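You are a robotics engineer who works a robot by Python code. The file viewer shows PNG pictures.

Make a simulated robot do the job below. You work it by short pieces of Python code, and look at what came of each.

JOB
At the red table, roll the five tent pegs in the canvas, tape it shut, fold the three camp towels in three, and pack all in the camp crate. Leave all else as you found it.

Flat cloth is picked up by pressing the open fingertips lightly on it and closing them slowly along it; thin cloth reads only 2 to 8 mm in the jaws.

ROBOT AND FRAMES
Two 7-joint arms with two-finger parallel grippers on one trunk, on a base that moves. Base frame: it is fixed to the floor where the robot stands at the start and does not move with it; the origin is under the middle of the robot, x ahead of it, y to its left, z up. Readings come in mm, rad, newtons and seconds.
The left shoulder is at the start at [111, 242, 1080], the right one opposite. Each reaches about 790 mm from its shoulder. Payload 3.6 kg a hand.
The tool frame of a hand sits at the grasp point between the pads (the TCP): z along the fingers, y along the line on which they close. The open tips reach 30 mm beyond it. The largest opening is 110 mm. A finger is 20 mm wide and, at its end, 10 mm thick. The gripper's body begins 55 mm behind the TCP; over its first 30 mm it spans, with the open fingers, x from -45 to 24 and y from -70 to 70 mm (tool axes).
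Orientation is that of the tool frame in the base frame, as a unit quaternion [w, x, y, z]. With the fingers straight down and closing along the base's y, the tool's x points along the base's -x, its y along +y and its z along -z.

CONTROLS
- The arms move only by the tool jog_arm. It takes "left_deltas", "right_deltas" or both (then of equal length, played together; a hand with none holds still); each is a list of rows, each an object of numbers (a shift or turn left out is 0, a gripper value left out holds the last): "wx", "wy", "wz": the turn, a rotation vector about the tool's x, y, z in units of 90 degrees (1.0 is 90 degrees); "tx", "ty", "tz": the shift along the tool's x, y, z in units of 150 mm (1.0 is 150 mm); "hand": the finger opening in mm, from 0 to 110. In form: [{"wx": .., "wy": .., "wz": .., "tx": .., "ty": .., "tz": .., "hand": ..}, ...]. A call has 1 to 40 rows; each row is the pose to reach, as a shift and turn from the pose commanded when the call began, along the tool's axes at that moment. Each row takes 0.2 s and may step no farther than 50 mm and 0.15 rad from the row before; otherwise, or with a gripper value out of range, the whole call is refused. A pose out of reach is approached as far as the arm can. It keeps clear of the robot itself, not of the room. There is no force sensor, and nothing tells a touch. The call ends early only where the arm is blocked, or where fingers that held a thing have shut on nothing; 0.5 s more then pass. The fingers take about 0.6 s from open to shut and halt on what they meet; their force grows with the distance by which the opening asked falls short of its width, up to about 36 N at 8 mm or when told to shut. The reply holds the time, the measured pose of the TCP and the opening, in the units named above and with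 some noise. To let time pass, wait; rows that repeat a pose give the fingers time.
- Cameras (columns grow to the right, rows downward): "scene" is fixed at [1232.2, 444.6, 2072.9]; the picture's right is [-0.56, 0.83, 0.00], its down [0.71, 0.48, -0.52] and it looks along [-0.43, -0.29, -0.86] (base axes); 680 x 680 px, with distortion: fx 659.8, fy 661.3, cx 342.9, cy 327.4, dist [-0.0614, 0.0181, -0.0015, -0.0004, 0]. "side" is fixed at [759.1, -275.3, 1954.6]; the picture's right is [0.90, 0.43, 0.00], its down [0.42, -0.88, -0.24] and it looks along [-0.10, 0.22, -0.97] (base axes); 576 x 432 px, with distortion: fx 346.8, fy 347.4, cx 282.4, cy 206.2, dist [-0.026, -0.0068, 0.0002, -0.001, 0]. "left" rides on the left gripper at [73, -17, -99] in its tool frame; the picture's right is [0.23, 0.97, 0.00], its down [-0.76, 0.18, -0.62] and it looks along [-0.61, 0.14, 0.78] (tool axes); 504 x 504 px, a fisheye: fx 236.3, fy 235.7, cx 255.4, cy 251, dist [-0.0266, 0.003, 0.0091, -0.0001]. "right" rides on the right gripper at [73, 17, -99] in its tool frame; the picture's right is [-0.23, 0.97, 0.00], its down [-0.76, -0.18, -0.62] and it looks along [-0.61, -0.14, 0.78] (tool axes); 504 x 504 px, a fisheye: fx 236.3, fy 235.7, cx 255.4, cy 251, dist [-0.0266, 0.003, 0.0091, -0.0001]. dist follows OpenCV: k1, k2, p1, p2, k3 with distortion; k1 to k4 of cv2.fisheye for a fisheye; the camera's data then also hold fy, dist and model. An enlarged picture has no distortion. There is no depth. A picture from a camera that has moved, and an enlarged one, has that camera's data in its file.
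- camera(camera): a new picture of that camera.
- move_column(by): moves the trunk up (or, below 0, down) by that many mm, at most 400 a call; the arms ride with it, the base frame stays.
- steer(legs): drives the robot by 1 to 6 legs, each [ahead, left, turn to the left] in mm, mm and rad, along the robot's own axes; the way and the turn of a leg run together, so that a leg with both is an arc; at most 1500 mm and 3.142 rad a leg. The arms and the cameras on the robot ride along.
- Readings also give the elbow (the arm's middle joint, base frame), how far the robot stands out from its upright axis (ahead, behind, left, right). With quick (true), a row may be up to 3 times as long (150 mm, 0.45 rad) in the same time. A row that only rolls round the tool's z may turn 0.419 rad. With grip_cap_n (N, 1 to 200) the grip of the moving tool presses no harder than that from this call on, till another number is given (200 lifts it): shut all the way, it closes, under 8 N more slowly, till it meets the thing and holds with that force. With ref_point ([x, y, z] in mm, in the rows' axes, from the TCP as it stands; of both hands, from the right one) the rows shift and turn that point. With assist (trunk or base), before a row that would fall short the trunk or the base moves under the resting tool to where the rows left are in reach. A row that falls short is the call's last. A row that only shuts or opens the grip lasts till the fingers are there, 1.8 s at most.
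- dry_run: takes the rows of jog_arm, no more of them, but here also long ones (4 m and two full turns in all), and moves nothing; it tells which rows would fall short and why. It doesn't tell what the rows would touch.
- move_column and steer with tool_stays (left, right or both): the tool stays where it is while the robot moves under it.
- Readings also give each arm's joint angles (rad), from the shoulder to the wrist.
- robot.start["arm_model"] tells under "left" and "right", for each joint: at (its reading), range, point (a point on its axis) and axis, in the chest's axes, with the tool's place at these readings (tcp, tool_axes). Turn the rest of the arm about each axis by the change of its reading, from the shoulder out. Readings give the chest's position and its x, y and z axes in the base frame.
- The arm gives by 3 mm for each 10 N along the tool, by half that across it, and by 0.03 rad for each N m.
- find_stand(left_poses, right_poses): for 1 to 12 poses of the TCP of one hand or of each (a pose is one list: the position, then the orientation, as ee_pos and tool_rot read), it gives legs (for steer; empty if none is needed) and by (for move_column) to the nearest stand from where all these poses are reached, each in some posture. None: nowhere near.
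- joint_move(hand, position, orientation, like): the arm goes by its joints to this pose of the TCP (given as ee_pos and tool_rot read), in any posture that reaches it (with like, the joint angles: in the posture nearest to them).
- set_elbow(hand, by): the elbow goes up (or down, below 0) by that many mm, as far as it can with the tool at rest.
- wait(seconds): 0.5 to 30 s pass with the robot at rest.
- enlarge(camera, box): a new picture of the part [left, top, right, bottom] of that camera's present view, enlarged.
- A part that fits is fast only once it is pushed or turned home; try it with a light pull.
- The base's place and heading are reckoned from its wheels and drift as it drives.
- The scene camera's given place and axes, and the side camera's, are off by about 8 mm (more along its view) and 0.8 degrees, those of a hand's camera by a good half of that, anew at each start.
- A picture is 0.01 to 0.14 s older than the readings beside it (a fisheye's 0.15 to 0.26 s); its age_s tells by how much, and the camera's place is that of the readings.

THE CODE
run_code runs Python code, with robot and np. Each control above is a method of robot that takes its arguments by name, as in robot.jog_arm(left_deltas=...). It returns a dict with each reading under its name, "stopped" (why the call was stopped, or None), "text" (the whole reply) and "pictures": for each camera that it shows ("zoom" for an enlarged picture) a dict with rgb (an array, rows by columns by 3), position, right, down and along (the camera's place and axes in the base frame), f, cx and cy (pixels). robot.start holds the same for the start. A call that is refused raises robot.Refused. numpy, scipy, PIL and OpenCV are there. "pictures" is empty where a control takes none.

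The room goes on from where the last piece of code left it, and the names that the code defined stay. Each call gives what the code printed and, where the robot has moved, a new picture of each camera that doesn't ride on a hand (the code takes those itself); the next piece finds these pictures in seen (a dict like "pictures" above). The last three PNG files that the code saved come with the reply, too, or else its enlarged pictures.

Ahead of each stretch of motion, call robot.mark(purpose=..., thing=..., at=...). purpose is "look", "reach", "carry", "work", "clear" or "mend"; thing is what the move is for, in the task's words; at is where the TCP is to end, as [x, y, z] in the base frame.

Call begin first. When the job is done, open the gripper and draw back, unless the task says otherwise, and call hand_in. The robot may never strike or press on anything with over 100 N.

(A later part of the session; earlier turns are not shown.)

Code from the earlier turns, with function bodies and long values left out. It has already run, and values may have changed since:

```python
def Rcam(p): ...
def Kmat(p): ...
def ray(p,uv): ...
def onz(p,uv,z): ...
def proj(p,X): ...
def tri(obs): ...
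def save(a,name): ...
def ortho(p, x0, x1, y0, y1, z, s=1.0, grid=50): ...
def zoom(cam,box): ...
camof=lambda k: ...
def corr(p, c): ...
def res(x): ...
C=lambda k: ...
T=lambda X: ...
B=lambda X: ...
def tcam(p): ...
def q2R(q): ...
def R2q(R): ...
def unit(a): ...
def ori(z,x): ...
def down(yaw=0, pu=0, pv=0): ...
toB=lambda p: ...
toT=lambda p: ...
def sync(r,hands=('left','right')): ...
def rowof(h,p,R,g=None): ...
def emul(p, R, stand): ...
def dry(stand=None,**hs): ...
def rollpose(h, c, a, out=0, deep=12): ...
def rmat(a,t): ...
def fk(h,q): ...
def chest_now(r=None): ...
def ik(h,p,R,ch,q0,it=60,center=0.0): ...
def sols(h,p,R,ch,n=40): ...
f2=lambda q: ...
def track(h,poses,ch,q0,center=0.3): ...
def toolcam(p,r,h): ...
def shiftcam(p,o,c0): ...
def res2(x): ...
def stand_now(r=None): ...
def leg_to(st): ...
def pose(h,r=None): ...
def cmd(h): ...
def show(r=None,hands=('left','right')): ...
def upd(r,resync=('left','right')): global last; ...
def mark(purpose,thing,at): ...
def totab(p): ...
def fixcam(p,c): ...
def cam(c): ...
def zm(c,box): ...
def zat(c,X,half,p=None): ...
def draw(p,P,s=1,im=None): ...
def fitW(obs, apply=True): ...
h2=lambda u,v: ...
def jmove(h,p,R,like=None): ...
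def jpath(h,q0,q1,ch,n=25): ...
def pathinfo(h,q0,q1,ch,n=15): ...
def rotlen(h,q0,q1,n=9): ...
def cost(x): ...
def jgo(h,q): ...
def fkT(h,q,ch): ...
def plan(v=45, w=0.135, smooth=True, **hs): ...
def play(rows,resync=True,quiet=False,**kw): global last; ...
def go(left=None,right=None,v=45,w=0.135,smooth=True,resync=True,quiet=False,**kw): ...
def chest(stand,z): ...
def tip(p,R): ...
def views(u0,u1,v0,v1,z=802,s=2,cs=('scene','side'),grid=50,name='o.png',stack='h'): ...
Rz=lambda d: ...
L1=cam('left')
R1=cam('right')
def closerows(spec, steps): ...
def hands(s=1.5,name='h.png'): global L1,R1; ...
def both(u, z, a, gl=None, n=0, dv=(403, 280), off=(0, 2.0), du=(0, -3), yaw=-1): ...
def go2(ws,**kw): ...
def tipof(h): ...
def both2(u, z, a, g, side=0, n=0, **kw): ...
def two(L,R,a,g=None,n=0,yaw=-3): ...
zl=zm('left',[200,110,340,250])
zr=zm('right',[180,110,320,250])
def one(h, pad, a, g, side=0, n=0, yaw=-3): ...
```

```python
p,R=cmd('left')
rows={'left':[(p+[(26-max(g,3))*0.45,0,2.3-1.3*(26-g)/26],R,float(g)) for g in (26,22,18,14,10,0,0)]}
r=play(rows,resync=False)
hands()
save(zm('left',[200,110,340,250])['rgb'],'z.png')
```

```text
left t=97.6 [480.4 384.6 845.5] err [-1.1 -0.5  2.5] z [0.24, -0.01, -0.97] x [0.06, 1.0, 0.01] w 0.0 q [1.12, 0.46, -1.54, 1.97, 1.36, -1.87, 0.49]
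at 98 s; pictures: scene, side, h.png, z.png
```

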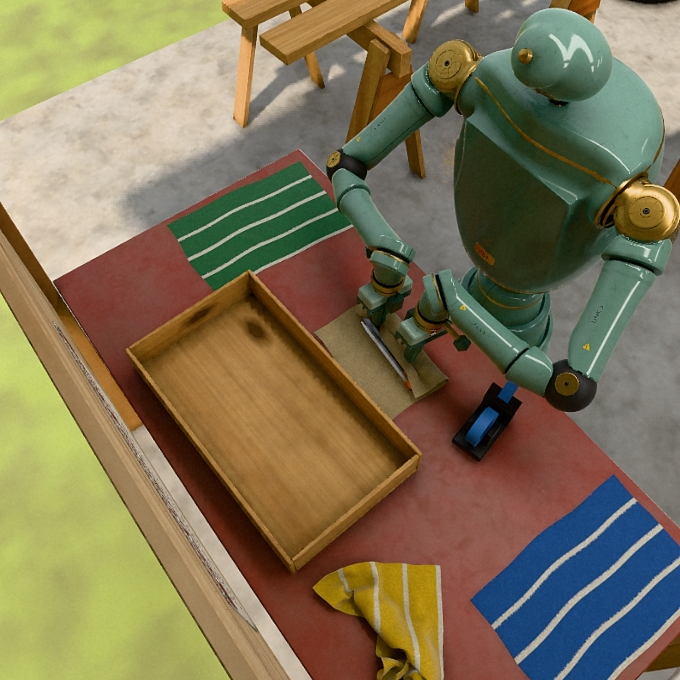

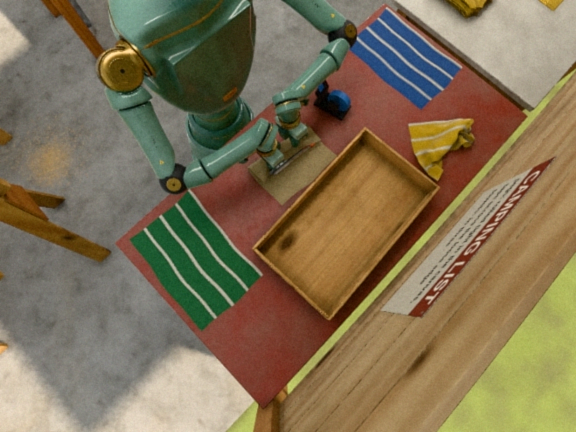

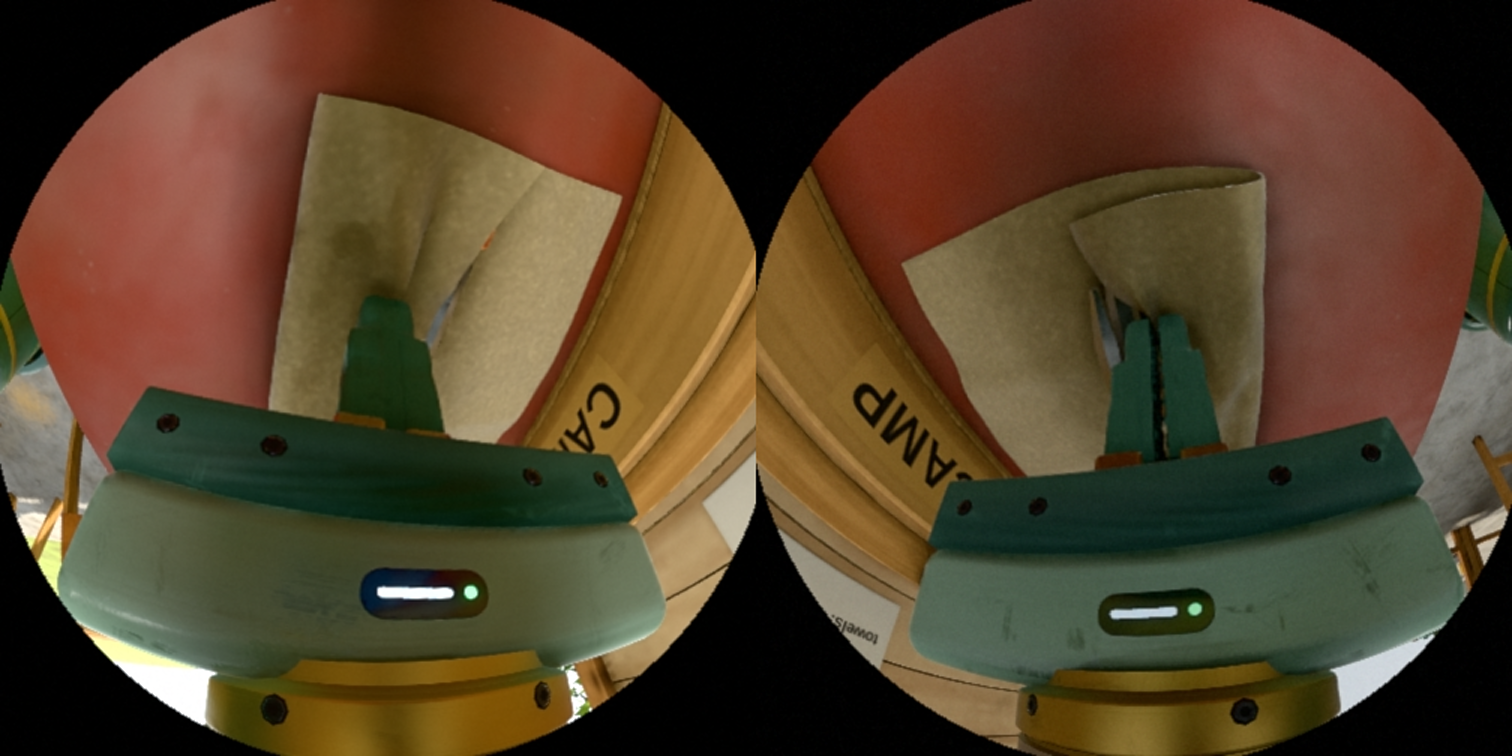

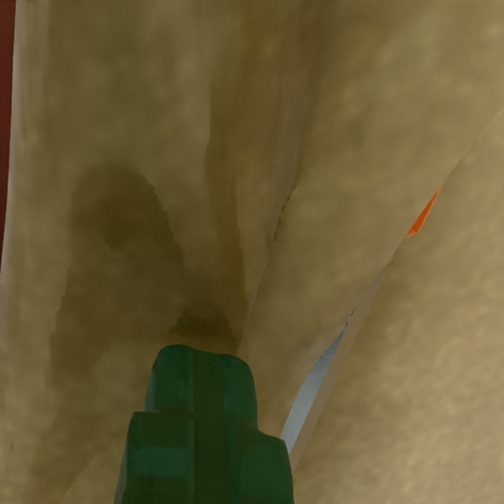

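```python
save(np.hstack([ortho(L1,400,600,340,500,815,3,20),ortho(R1,400,600,180,340,815,3,20)]),'o.png')
views(400,640,180,500,z=815,s=2.4,grid=20,name='o2.png')
save(zat('scene',(480,335,810),60)['rgb'],'z.png')
```

```text
at 98 s; pictures: o.png, o2.png, z.png
```

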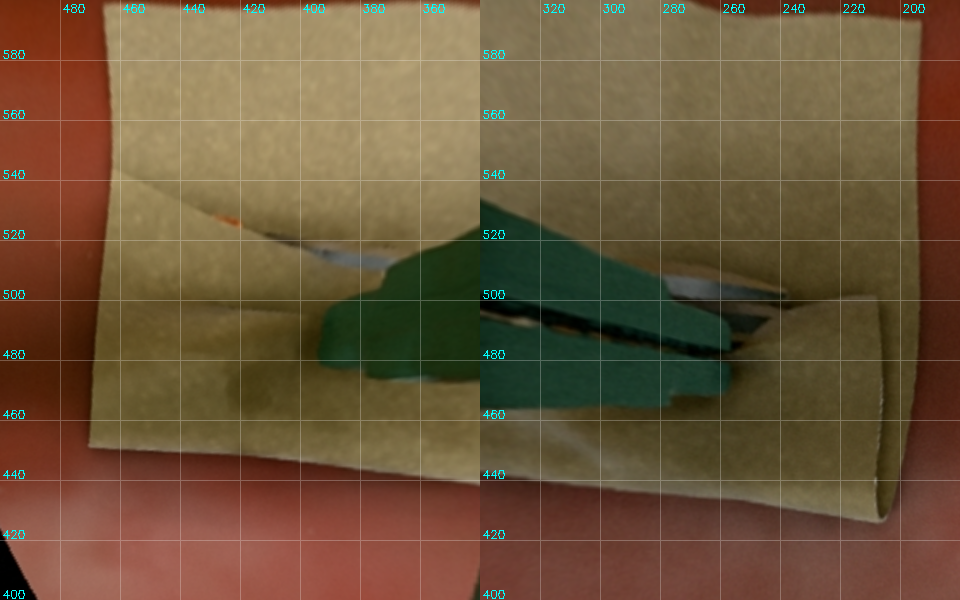

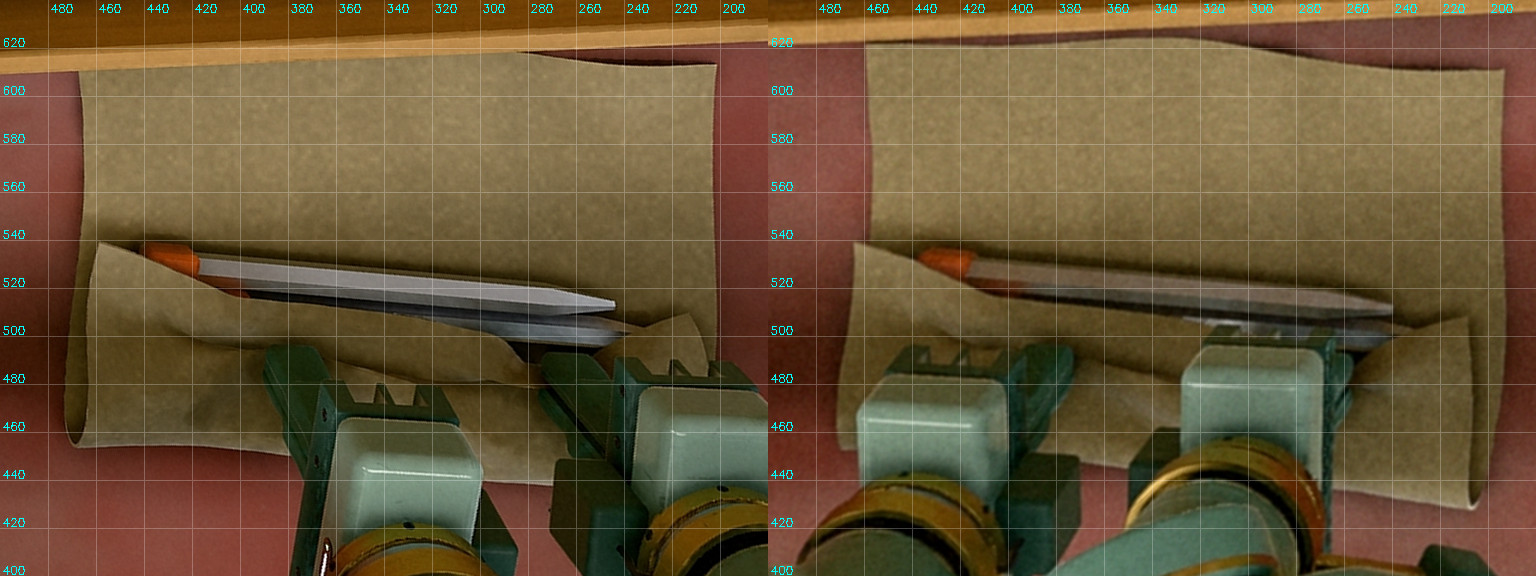

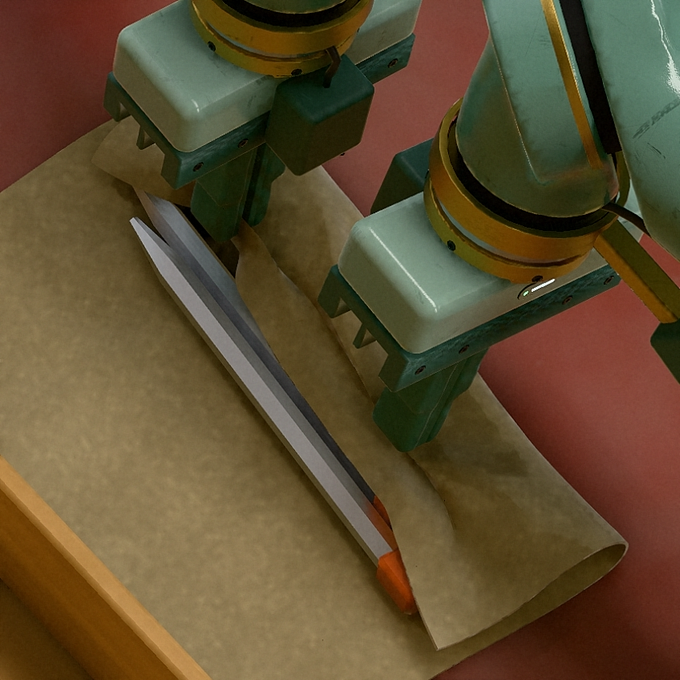

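```python
mark('mend','canvas',(487,385,843))
r=go(left=[one('left',(488,385,824),12,0,0,1),one('left',(487,385,826),0,28,0,2),one('left',(487,385,813),0,28,0,3)],smooth=False,resync=False)
save(zm('left',[200,110,340,250])['rgb'],'z.png')
```

```text
left t=99.1 [487.2 385.8 843.6] err [0.2 0.8 0.6] z [0.0, 0.0, -1.0] x [0.06, 1.0, 0.0] w 28.1 q [1.16, 0.42, -1.49, 1.8, 1.66, -1.87, 0.34]
at 99 s; pictures: scene, side, z.png
```

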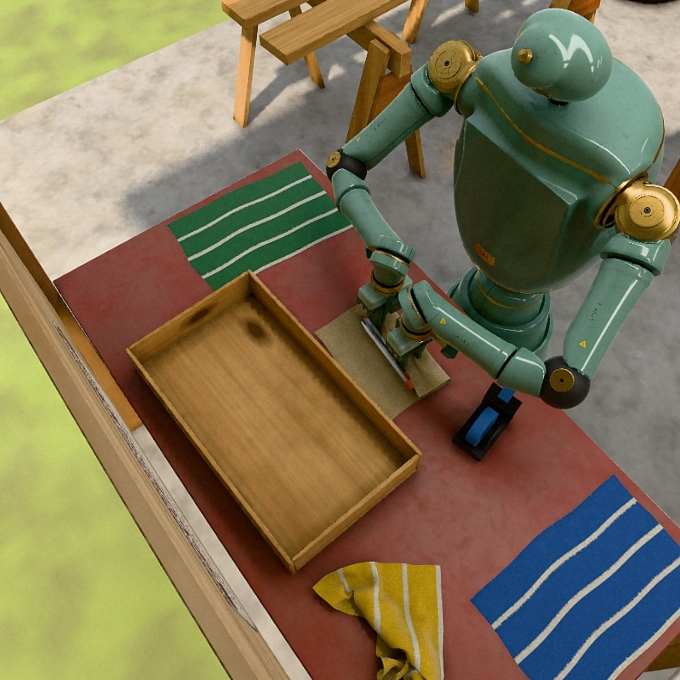

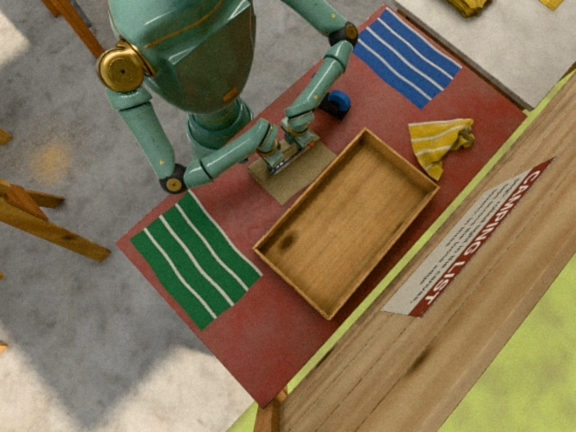

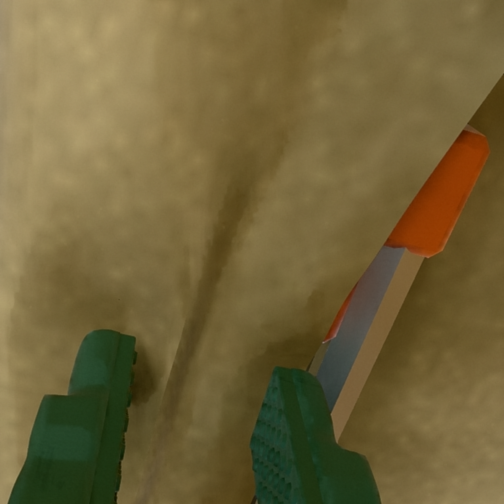

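```python
r=play(closerows({'left':((8,0,0.5),1.2)},[28,24,20,16,12,0,0]),resync=False)
hands()
save(zm('left',[200,110,340,250])['rgb'],'z.png')
```

```text
left t=100.7 [494.7 385.6 843.4] err [-0.3  0.6  1.1] z [0.0, 0.01, -1.0] x [0.06, 1.0, 0.01] w 2.0 q [1.17, 0.41, -1.49, 1.77, 1.66, -1.87, 0.32]
at 101 s; pictures: scene, side, h.png, z.png
```

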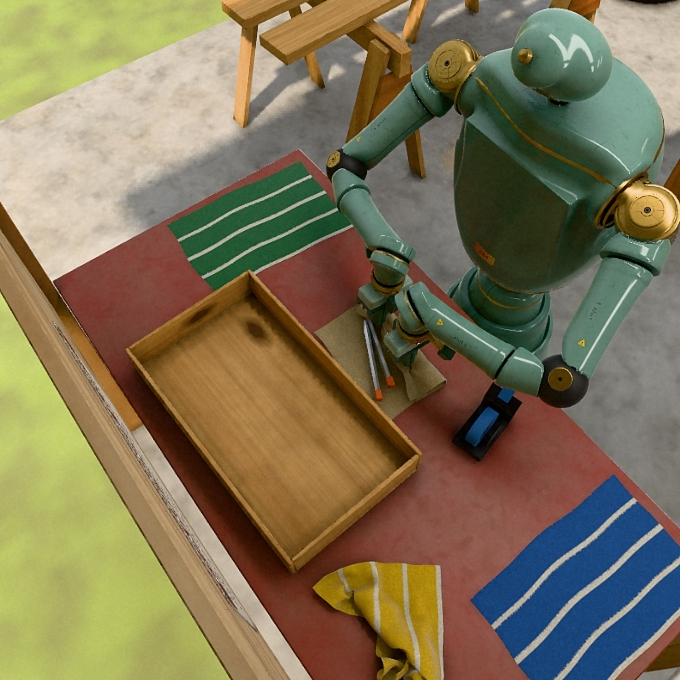

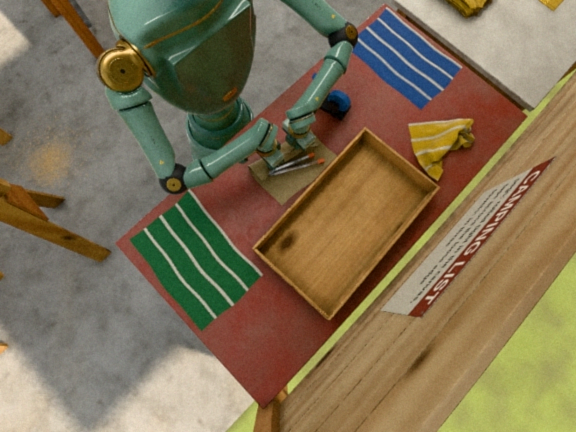

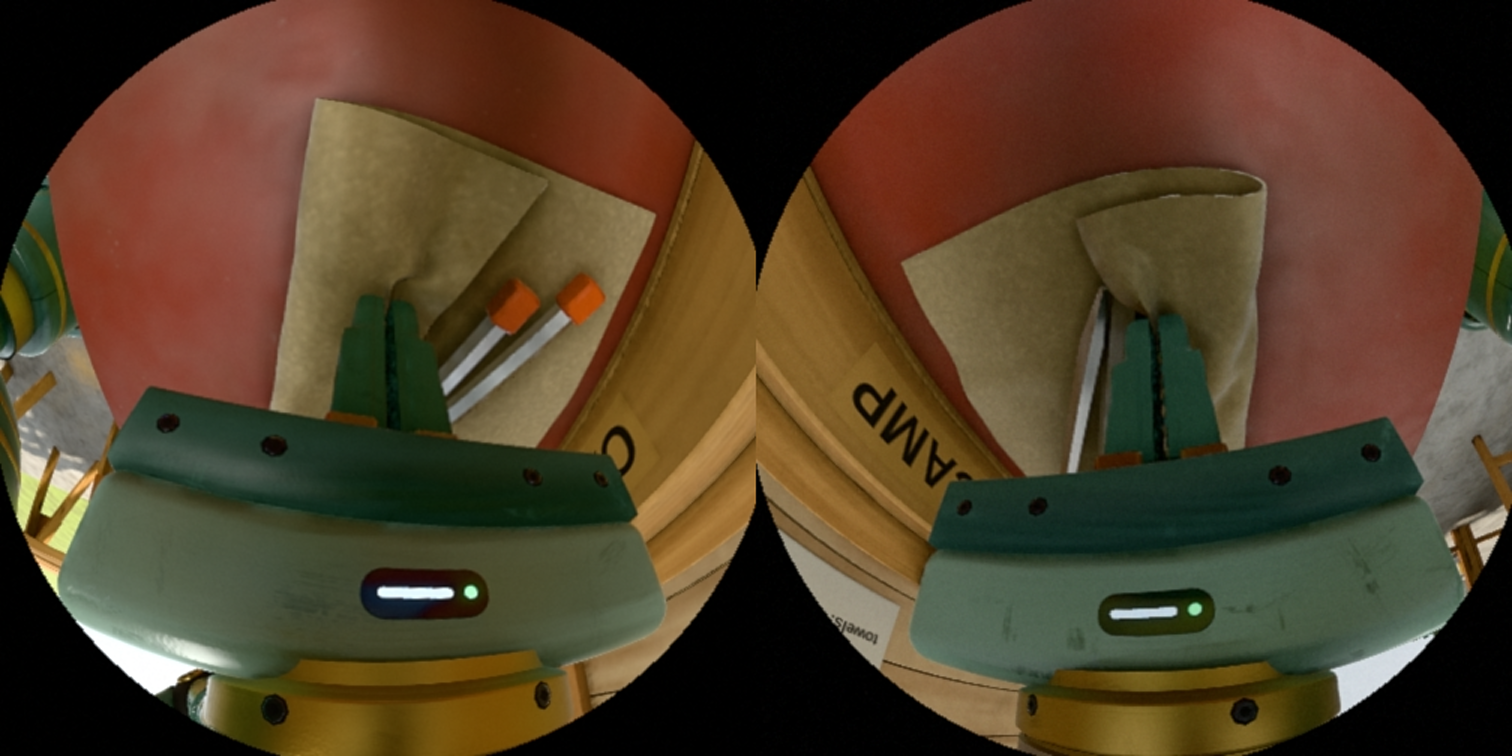

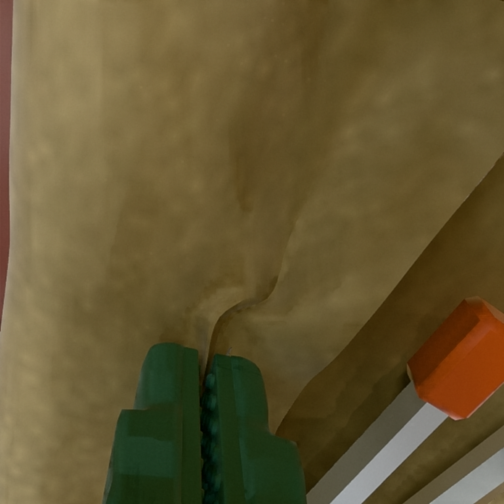

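```python
save(np.hstack([ortho(L1,400,640,340,500,809,3,20),ortho(R1,400,640,180,340,811,3,20)]),'o.png')
views(400,650,180,500,z=809,s=2.4,grid=20,name='o2.png')
save(zat('scene',(520,335,810),60)['rgb'],'z.png')
```

```text
at 101 s; pictures: o.png, o2.png, z.png
```

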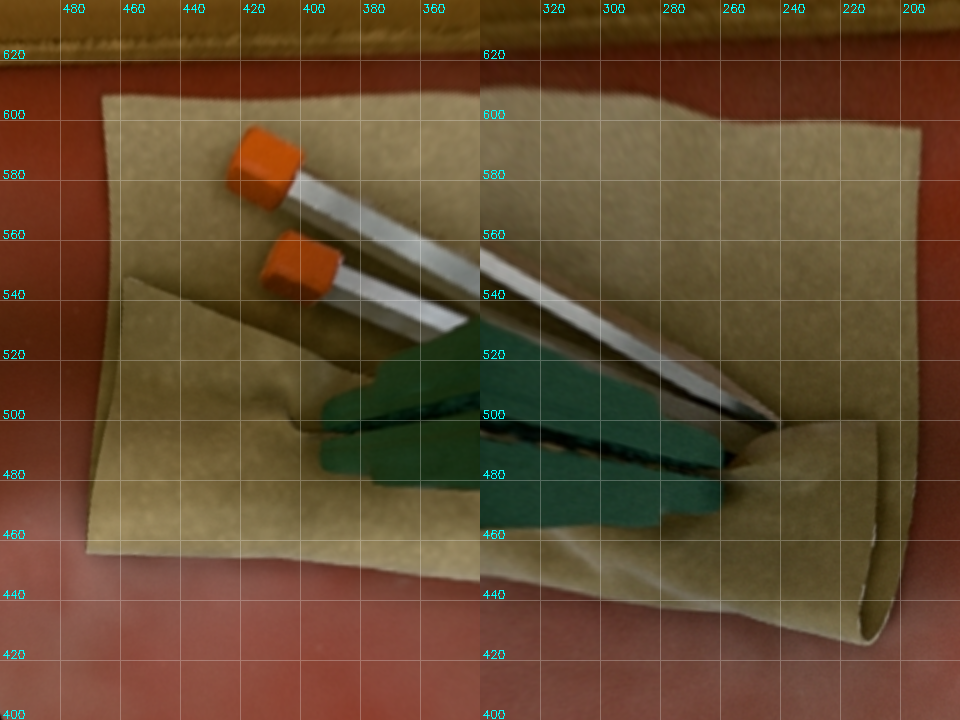

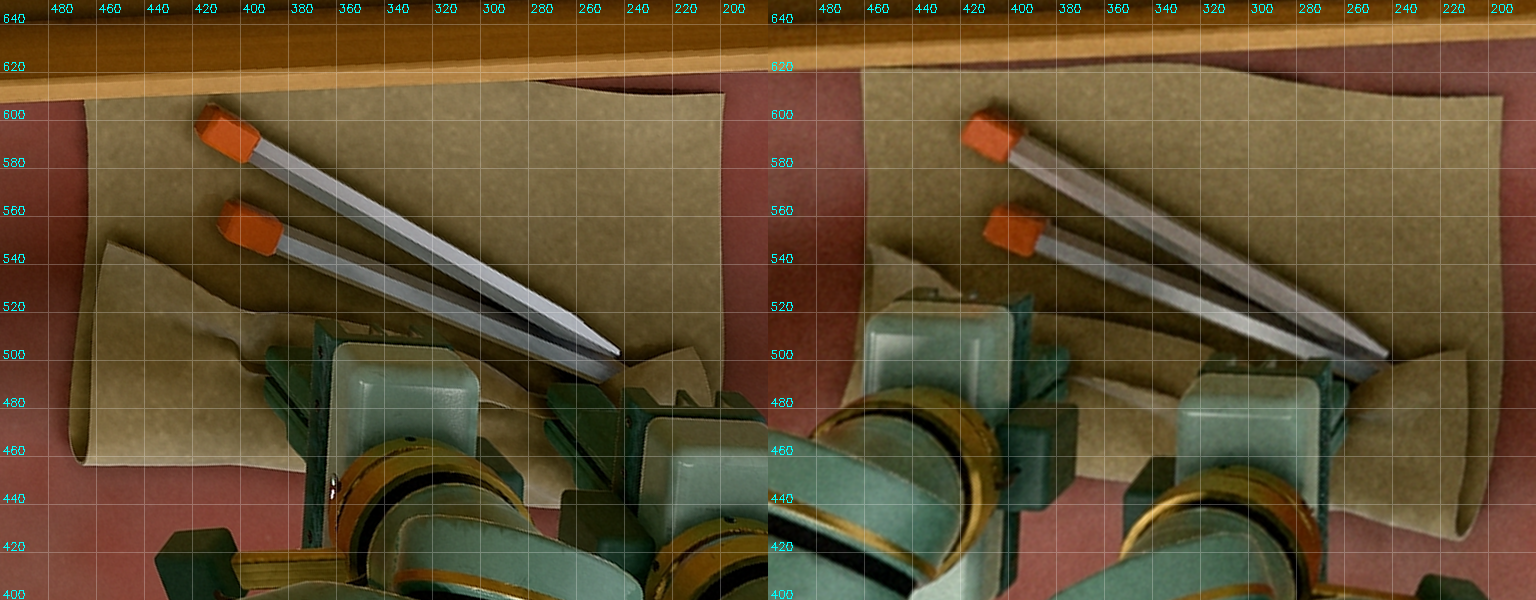

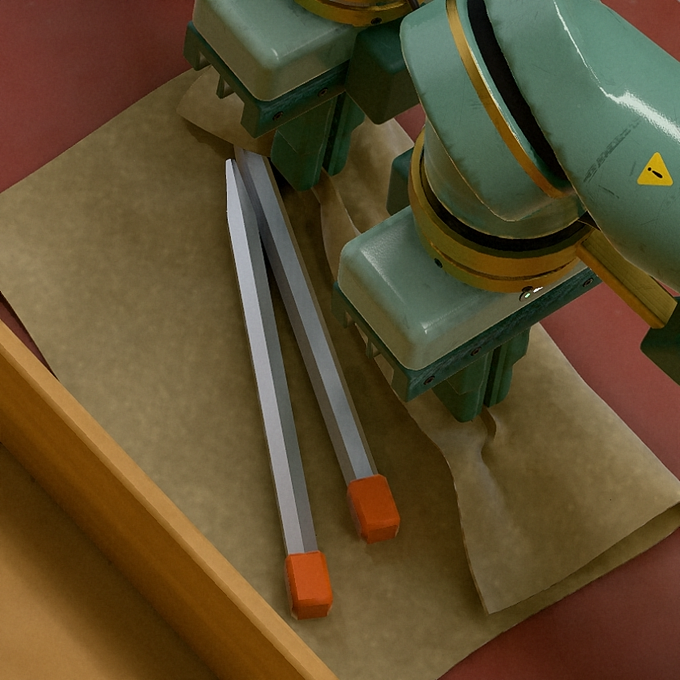

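```python
ws=[two((498,385,826),(485,265,830),4),two((540,379,832),(510,263,834),9,yaw=-6),two((578,373,830),(535,260,830),15,yaw=-9)]
print(dry(left=[w[0] for w in ws],right=[w[1] for w in ws])['text'])
mark('mend','tent pegs',(583,373,838))
r=go2(ws,v=8,resync=True)
hands()
save(np.hstack([ortho(L1,440,660,340,500,809,3,20),ortho(R1,440,660,180,340,811,3,20)]),'o.png')
views(400,650,180,500,z=809,s=2.4,grid=20,name='o2.png')
```

```text
every row is in reach
left t=104.1 [570.3 373.9 858.9] err [-0.  -0.3 -0.1] z [0.26, -0.04, -0.97] x [0.16, 0.99, 0.0] w 2.0 q [1.17, 0.37, -1.42, 1.67, 1.38, -1.75, 0.09]
right t=104.1 [527.5 261.6 858.7] err [ 0.2  0.4 -0.3] z [0.25, -0.03, -0.97] x [-0.15, -0.99, -0.0] w 2.3 q [0.94, 0.33, -1.21, 1.81, 1.36, -2.13, 0.53]
at 104 s; pictures: scene, side, h.png, o.png, o2.png
```

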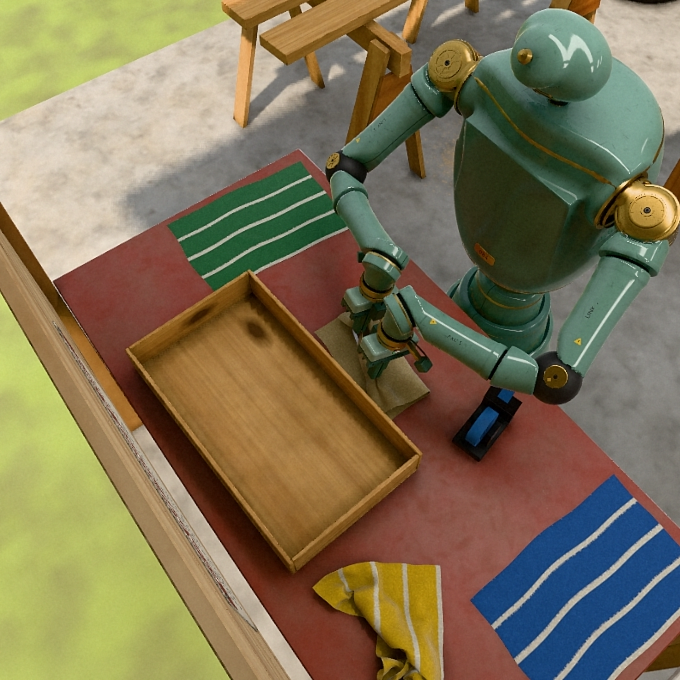

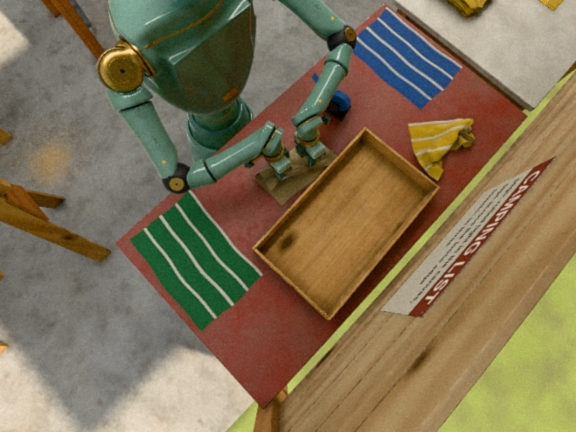

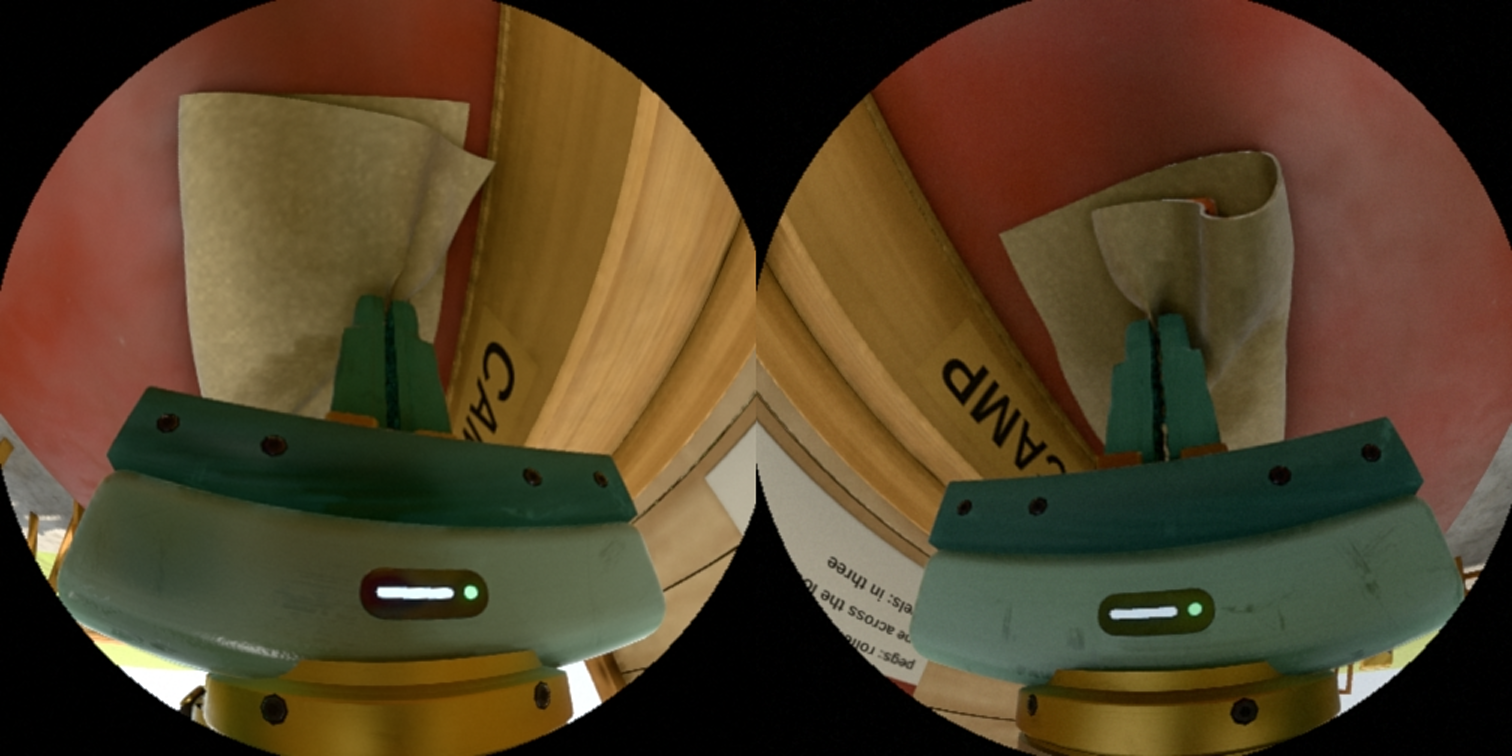

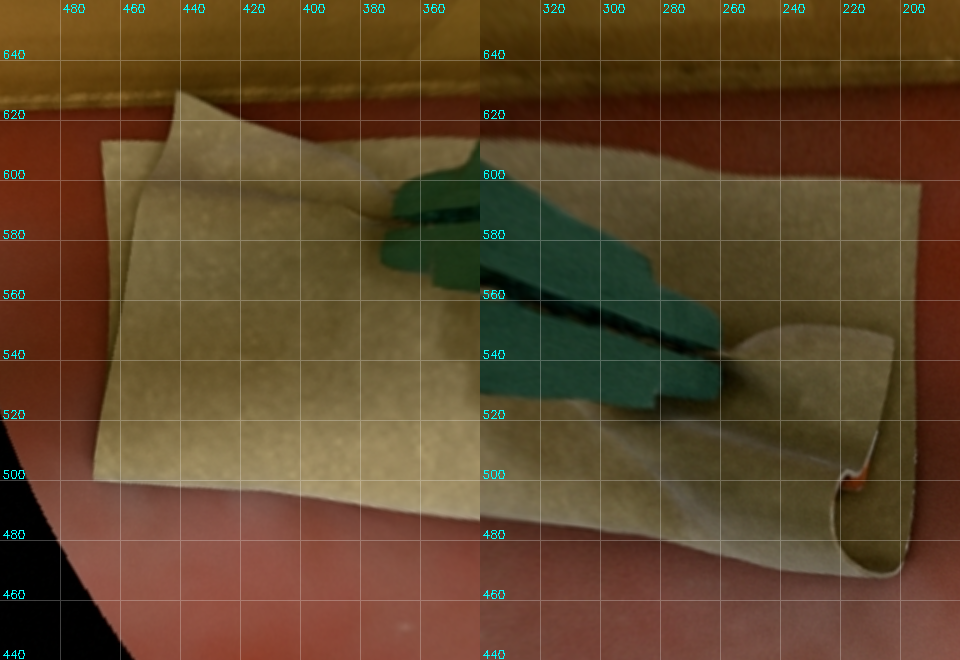

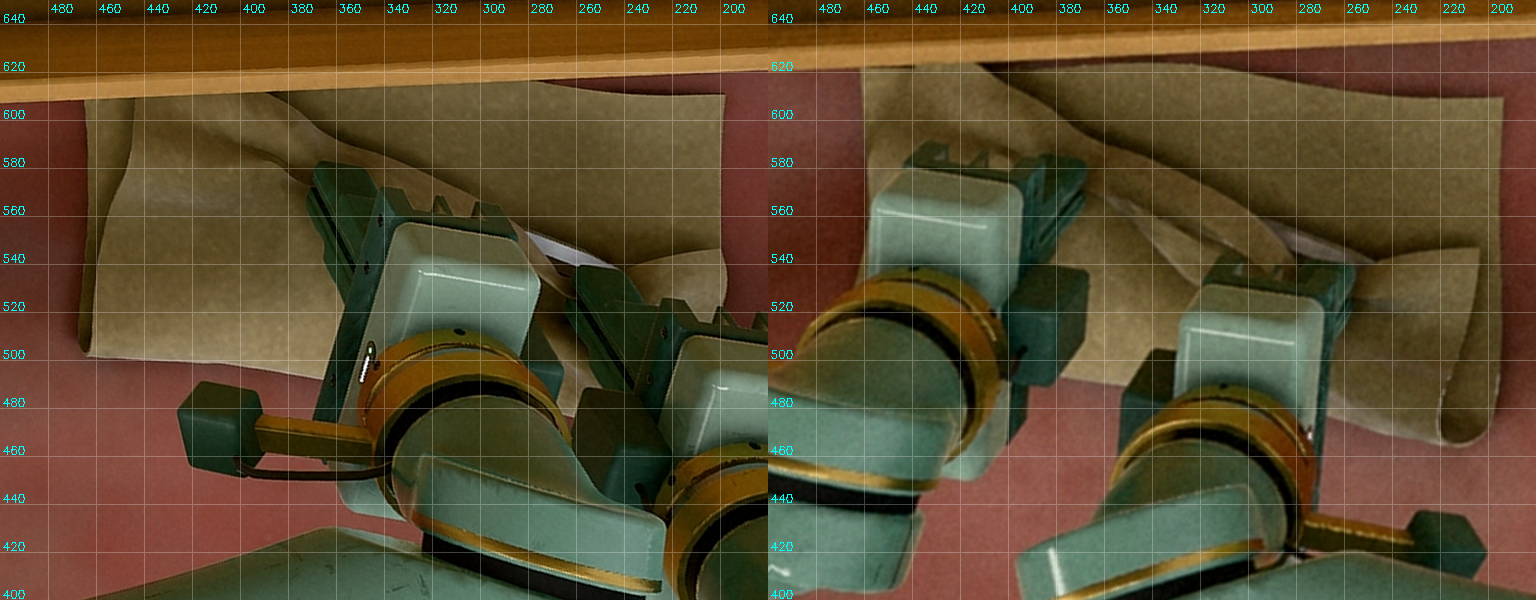

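```python
ws=[two((602,372,824),(570,260,826),18,yaw=-15)]
print(dry(left=[w[0] for w in ws],right=[w[1] for w in ws])['text'])
r=go2(ws,v=7,resync=True)
hands()
save(zat('scene',(570,335,810),55)['rgb'],'z.png')
views(440,660,180,500,z=809,s=2.4,grid=20,name='o2.png')
```

```text
every row is in reach
left t=105.9 [593.9 374.5 852.8] err [0.8 0.1 0.3] z [0.29, -0.08, -0.95] x [0.26, 0.97, 0.0] w 2.0 q [1.16, 0.37, -1.4, 1.6, 1.31, -1.64, -0.12]
right t=105.9 [560.8 261.9 854.6] err [-0.2 -0.5  0.1] z [0.3, -0.08, -0.95] x [-0.26, -0.97, 0.0] w 2.3 q [0.96, 0.28, -1.2, 1.68, 1.27, -2.09, 0.55]
at 106 s; pictures: scene, side, h.png, z.png, o2.png
```

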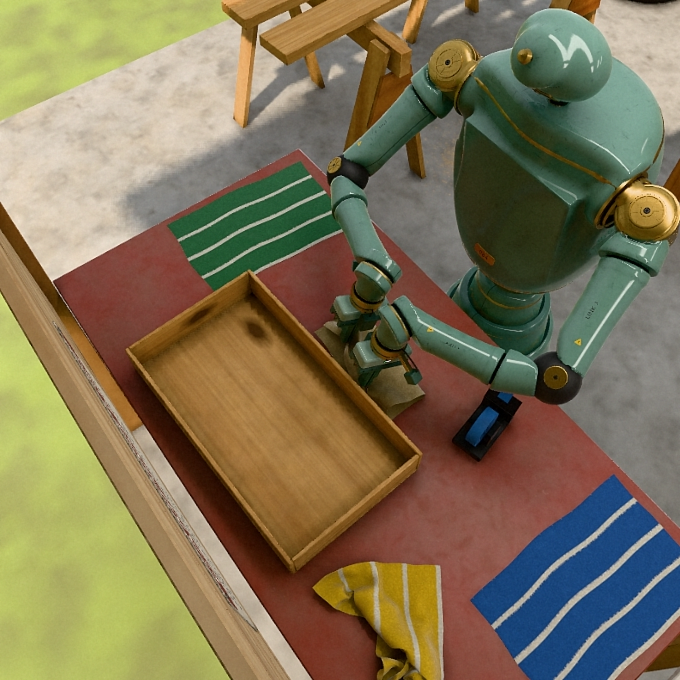

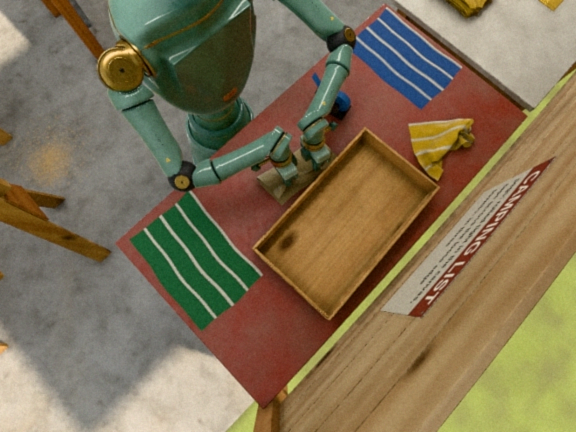

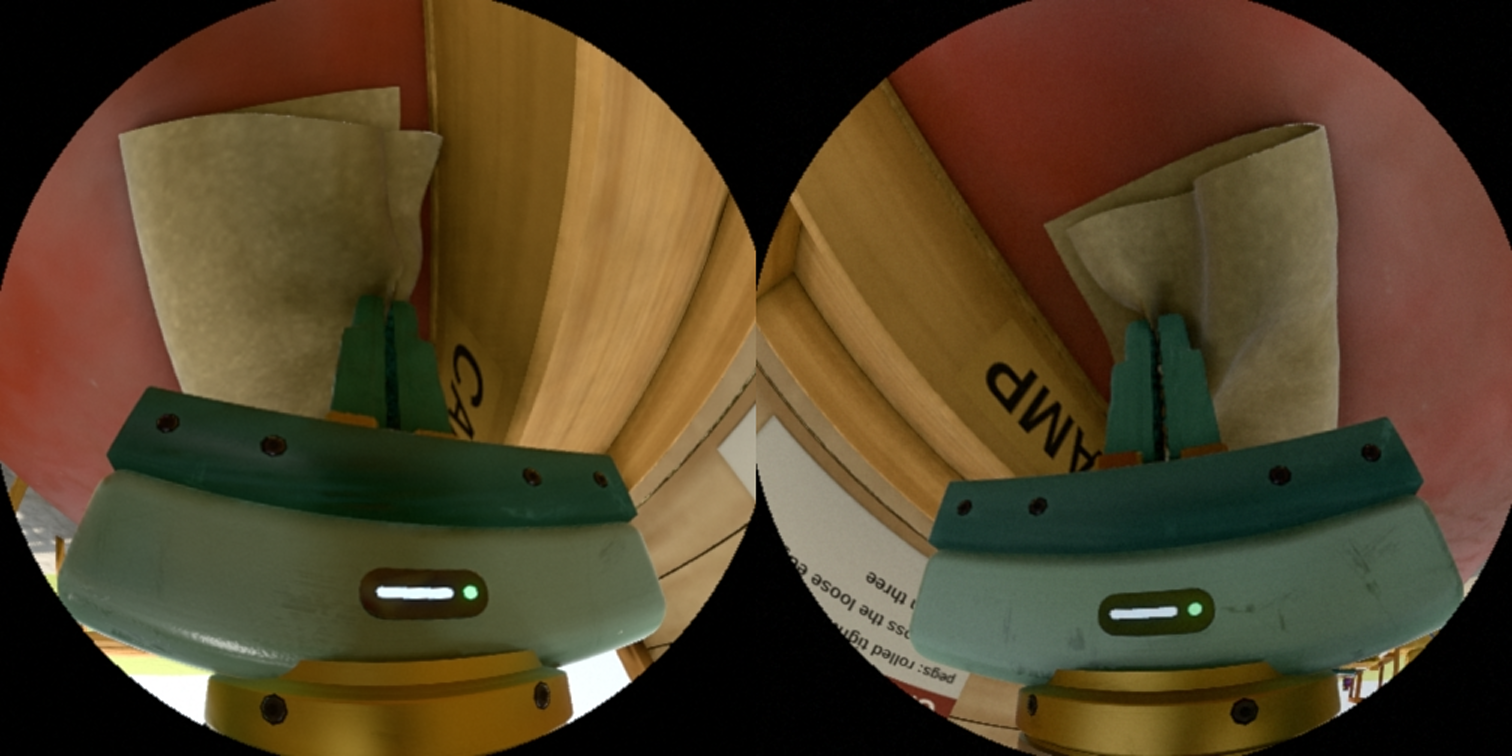

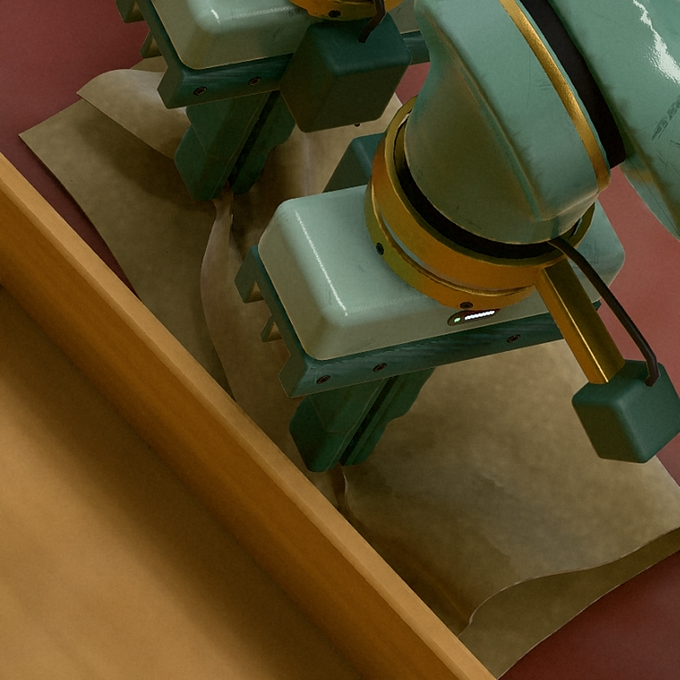

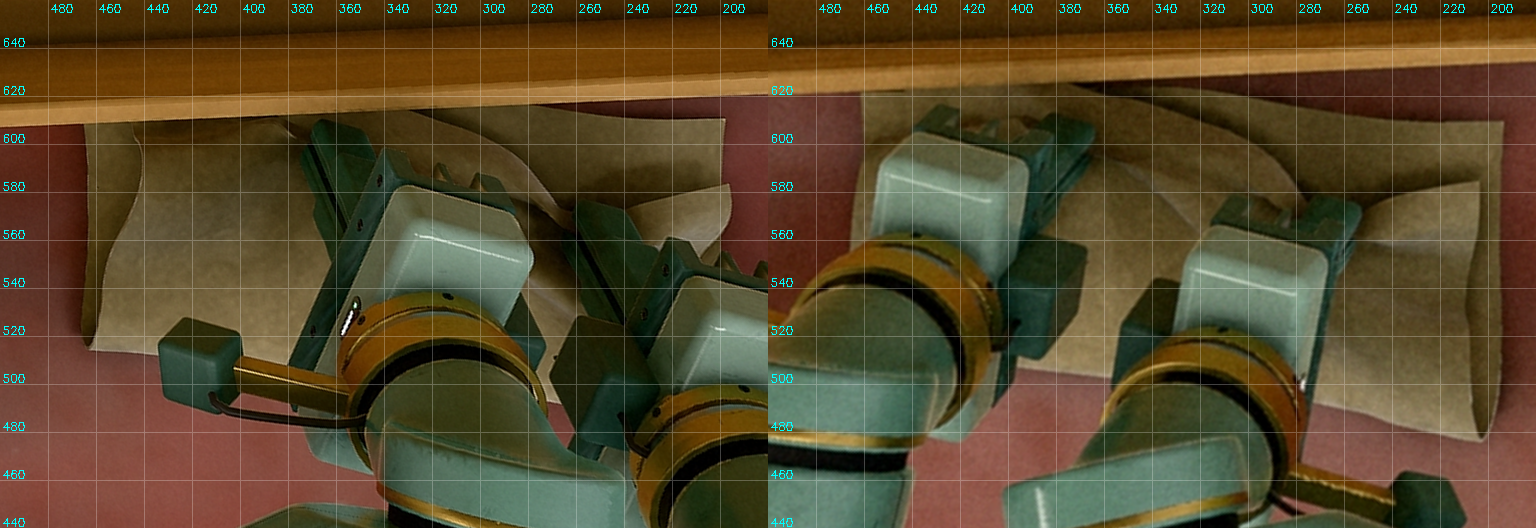

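```python
r=go2([two((604,372,813),(572,260,815.5),17,yaw=-15)],v=4,resync=False)
hands()
```

```text
left t=107.1 [594.9 374.5 842.1] err [-0.6  0.3  0.4] z [0.29, -0.08, -0.95] x [0.26, 0.97, 0.0] w 2.0 q [1.14, 0.36, -1.4, 1.57, 1.28, -1.61, -0.14]
right t=107.1 [563.6 262.2 844. ] err [ 0.  -0.  -0.2] z [0.29, -0.08, -0.96] x [-0.26, -0.96, -0.0] w 2.3 q [0.95, 0.27, -1.2, 1.64, 1.24, -2.05, 0.52]
at 107 s; pictures: scene, side, h.png
```

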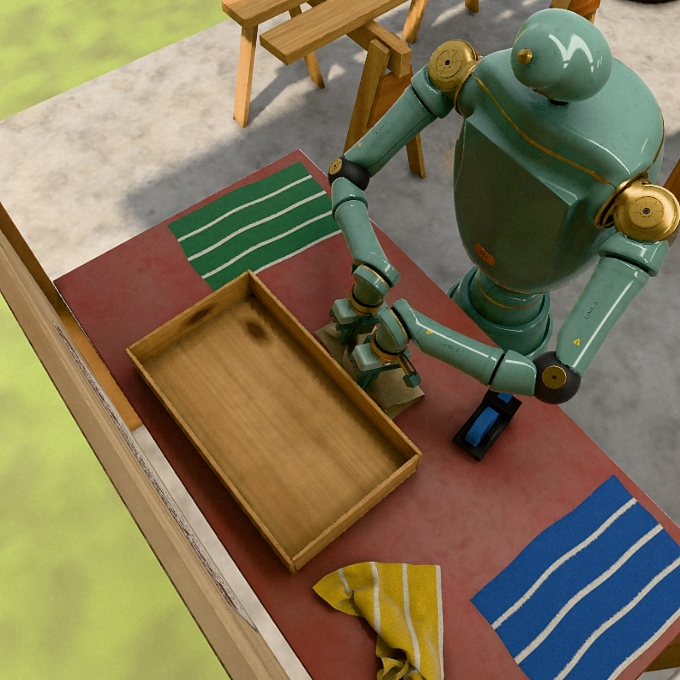

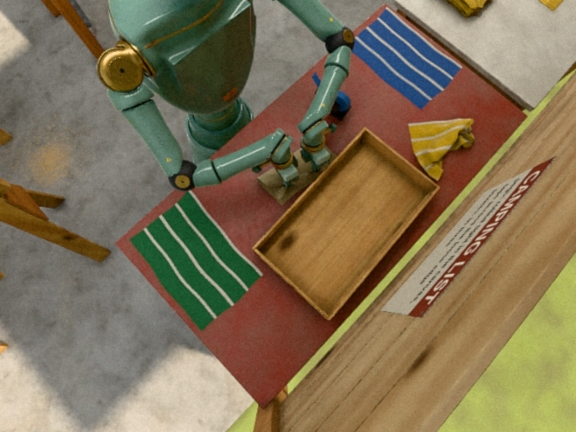

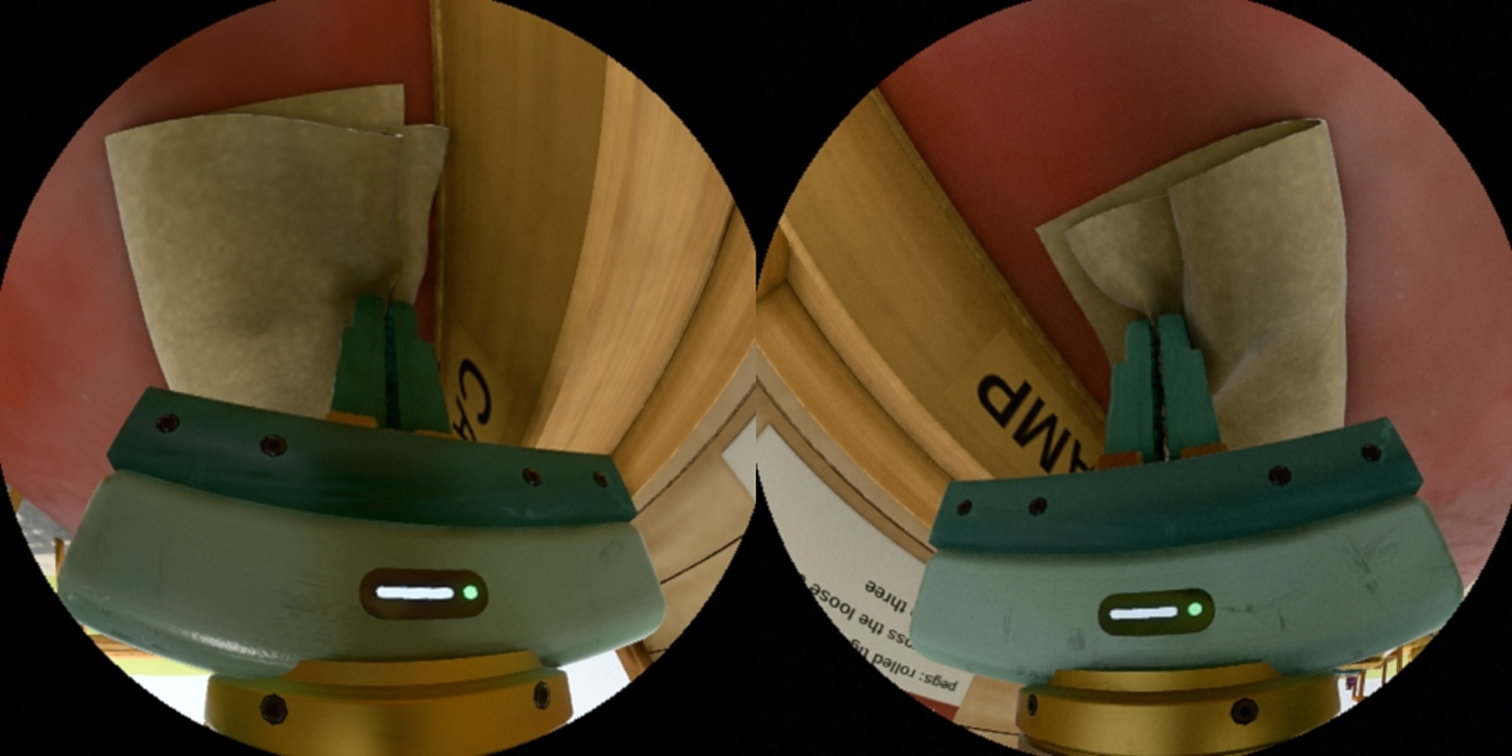

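```python
mark('work','canvas',(535,388,836))
r=go2([two((603,372,807),(572,260,809.5),17,yaw=-15),two((570,379,806),(552,263,808.5),12,yaw=-8),two((542,386,805),(528,268,807.5),0,yaw=-4)],v=6,resync=False)
hands()
save(np.hstack([ortho(L1,420,640,340,500,815,3,20),ortho(R1,420,640,180,340,817,3,20)]),'o.png')
save(zat('scene',(520,335,810),55)['rgb'],'z.png')
```

```text
left t=109.7 [541.9 385.6 834.8] err [-0.1 -0.4 -0.2] z [0.0, 0.0, -1.0] x [0.07, 1.0, 0.0] w 2.0 q [1.16, 0.36, -1.42, 1.56, 1.64, -1.83, 0.13]
right t=109.7 [528.5 268.  838.7] err [0.5 0.  1.2] z [0.01, 0.0, -1.0] x [-0.08, -1.0, -0.0] w 2.3 q [0.97, 0.28, -1.18, 1.59, 1.58, -2.1, 0.34]
at 110 s; pictures: scene, side, h.png, o.png, z.png
```

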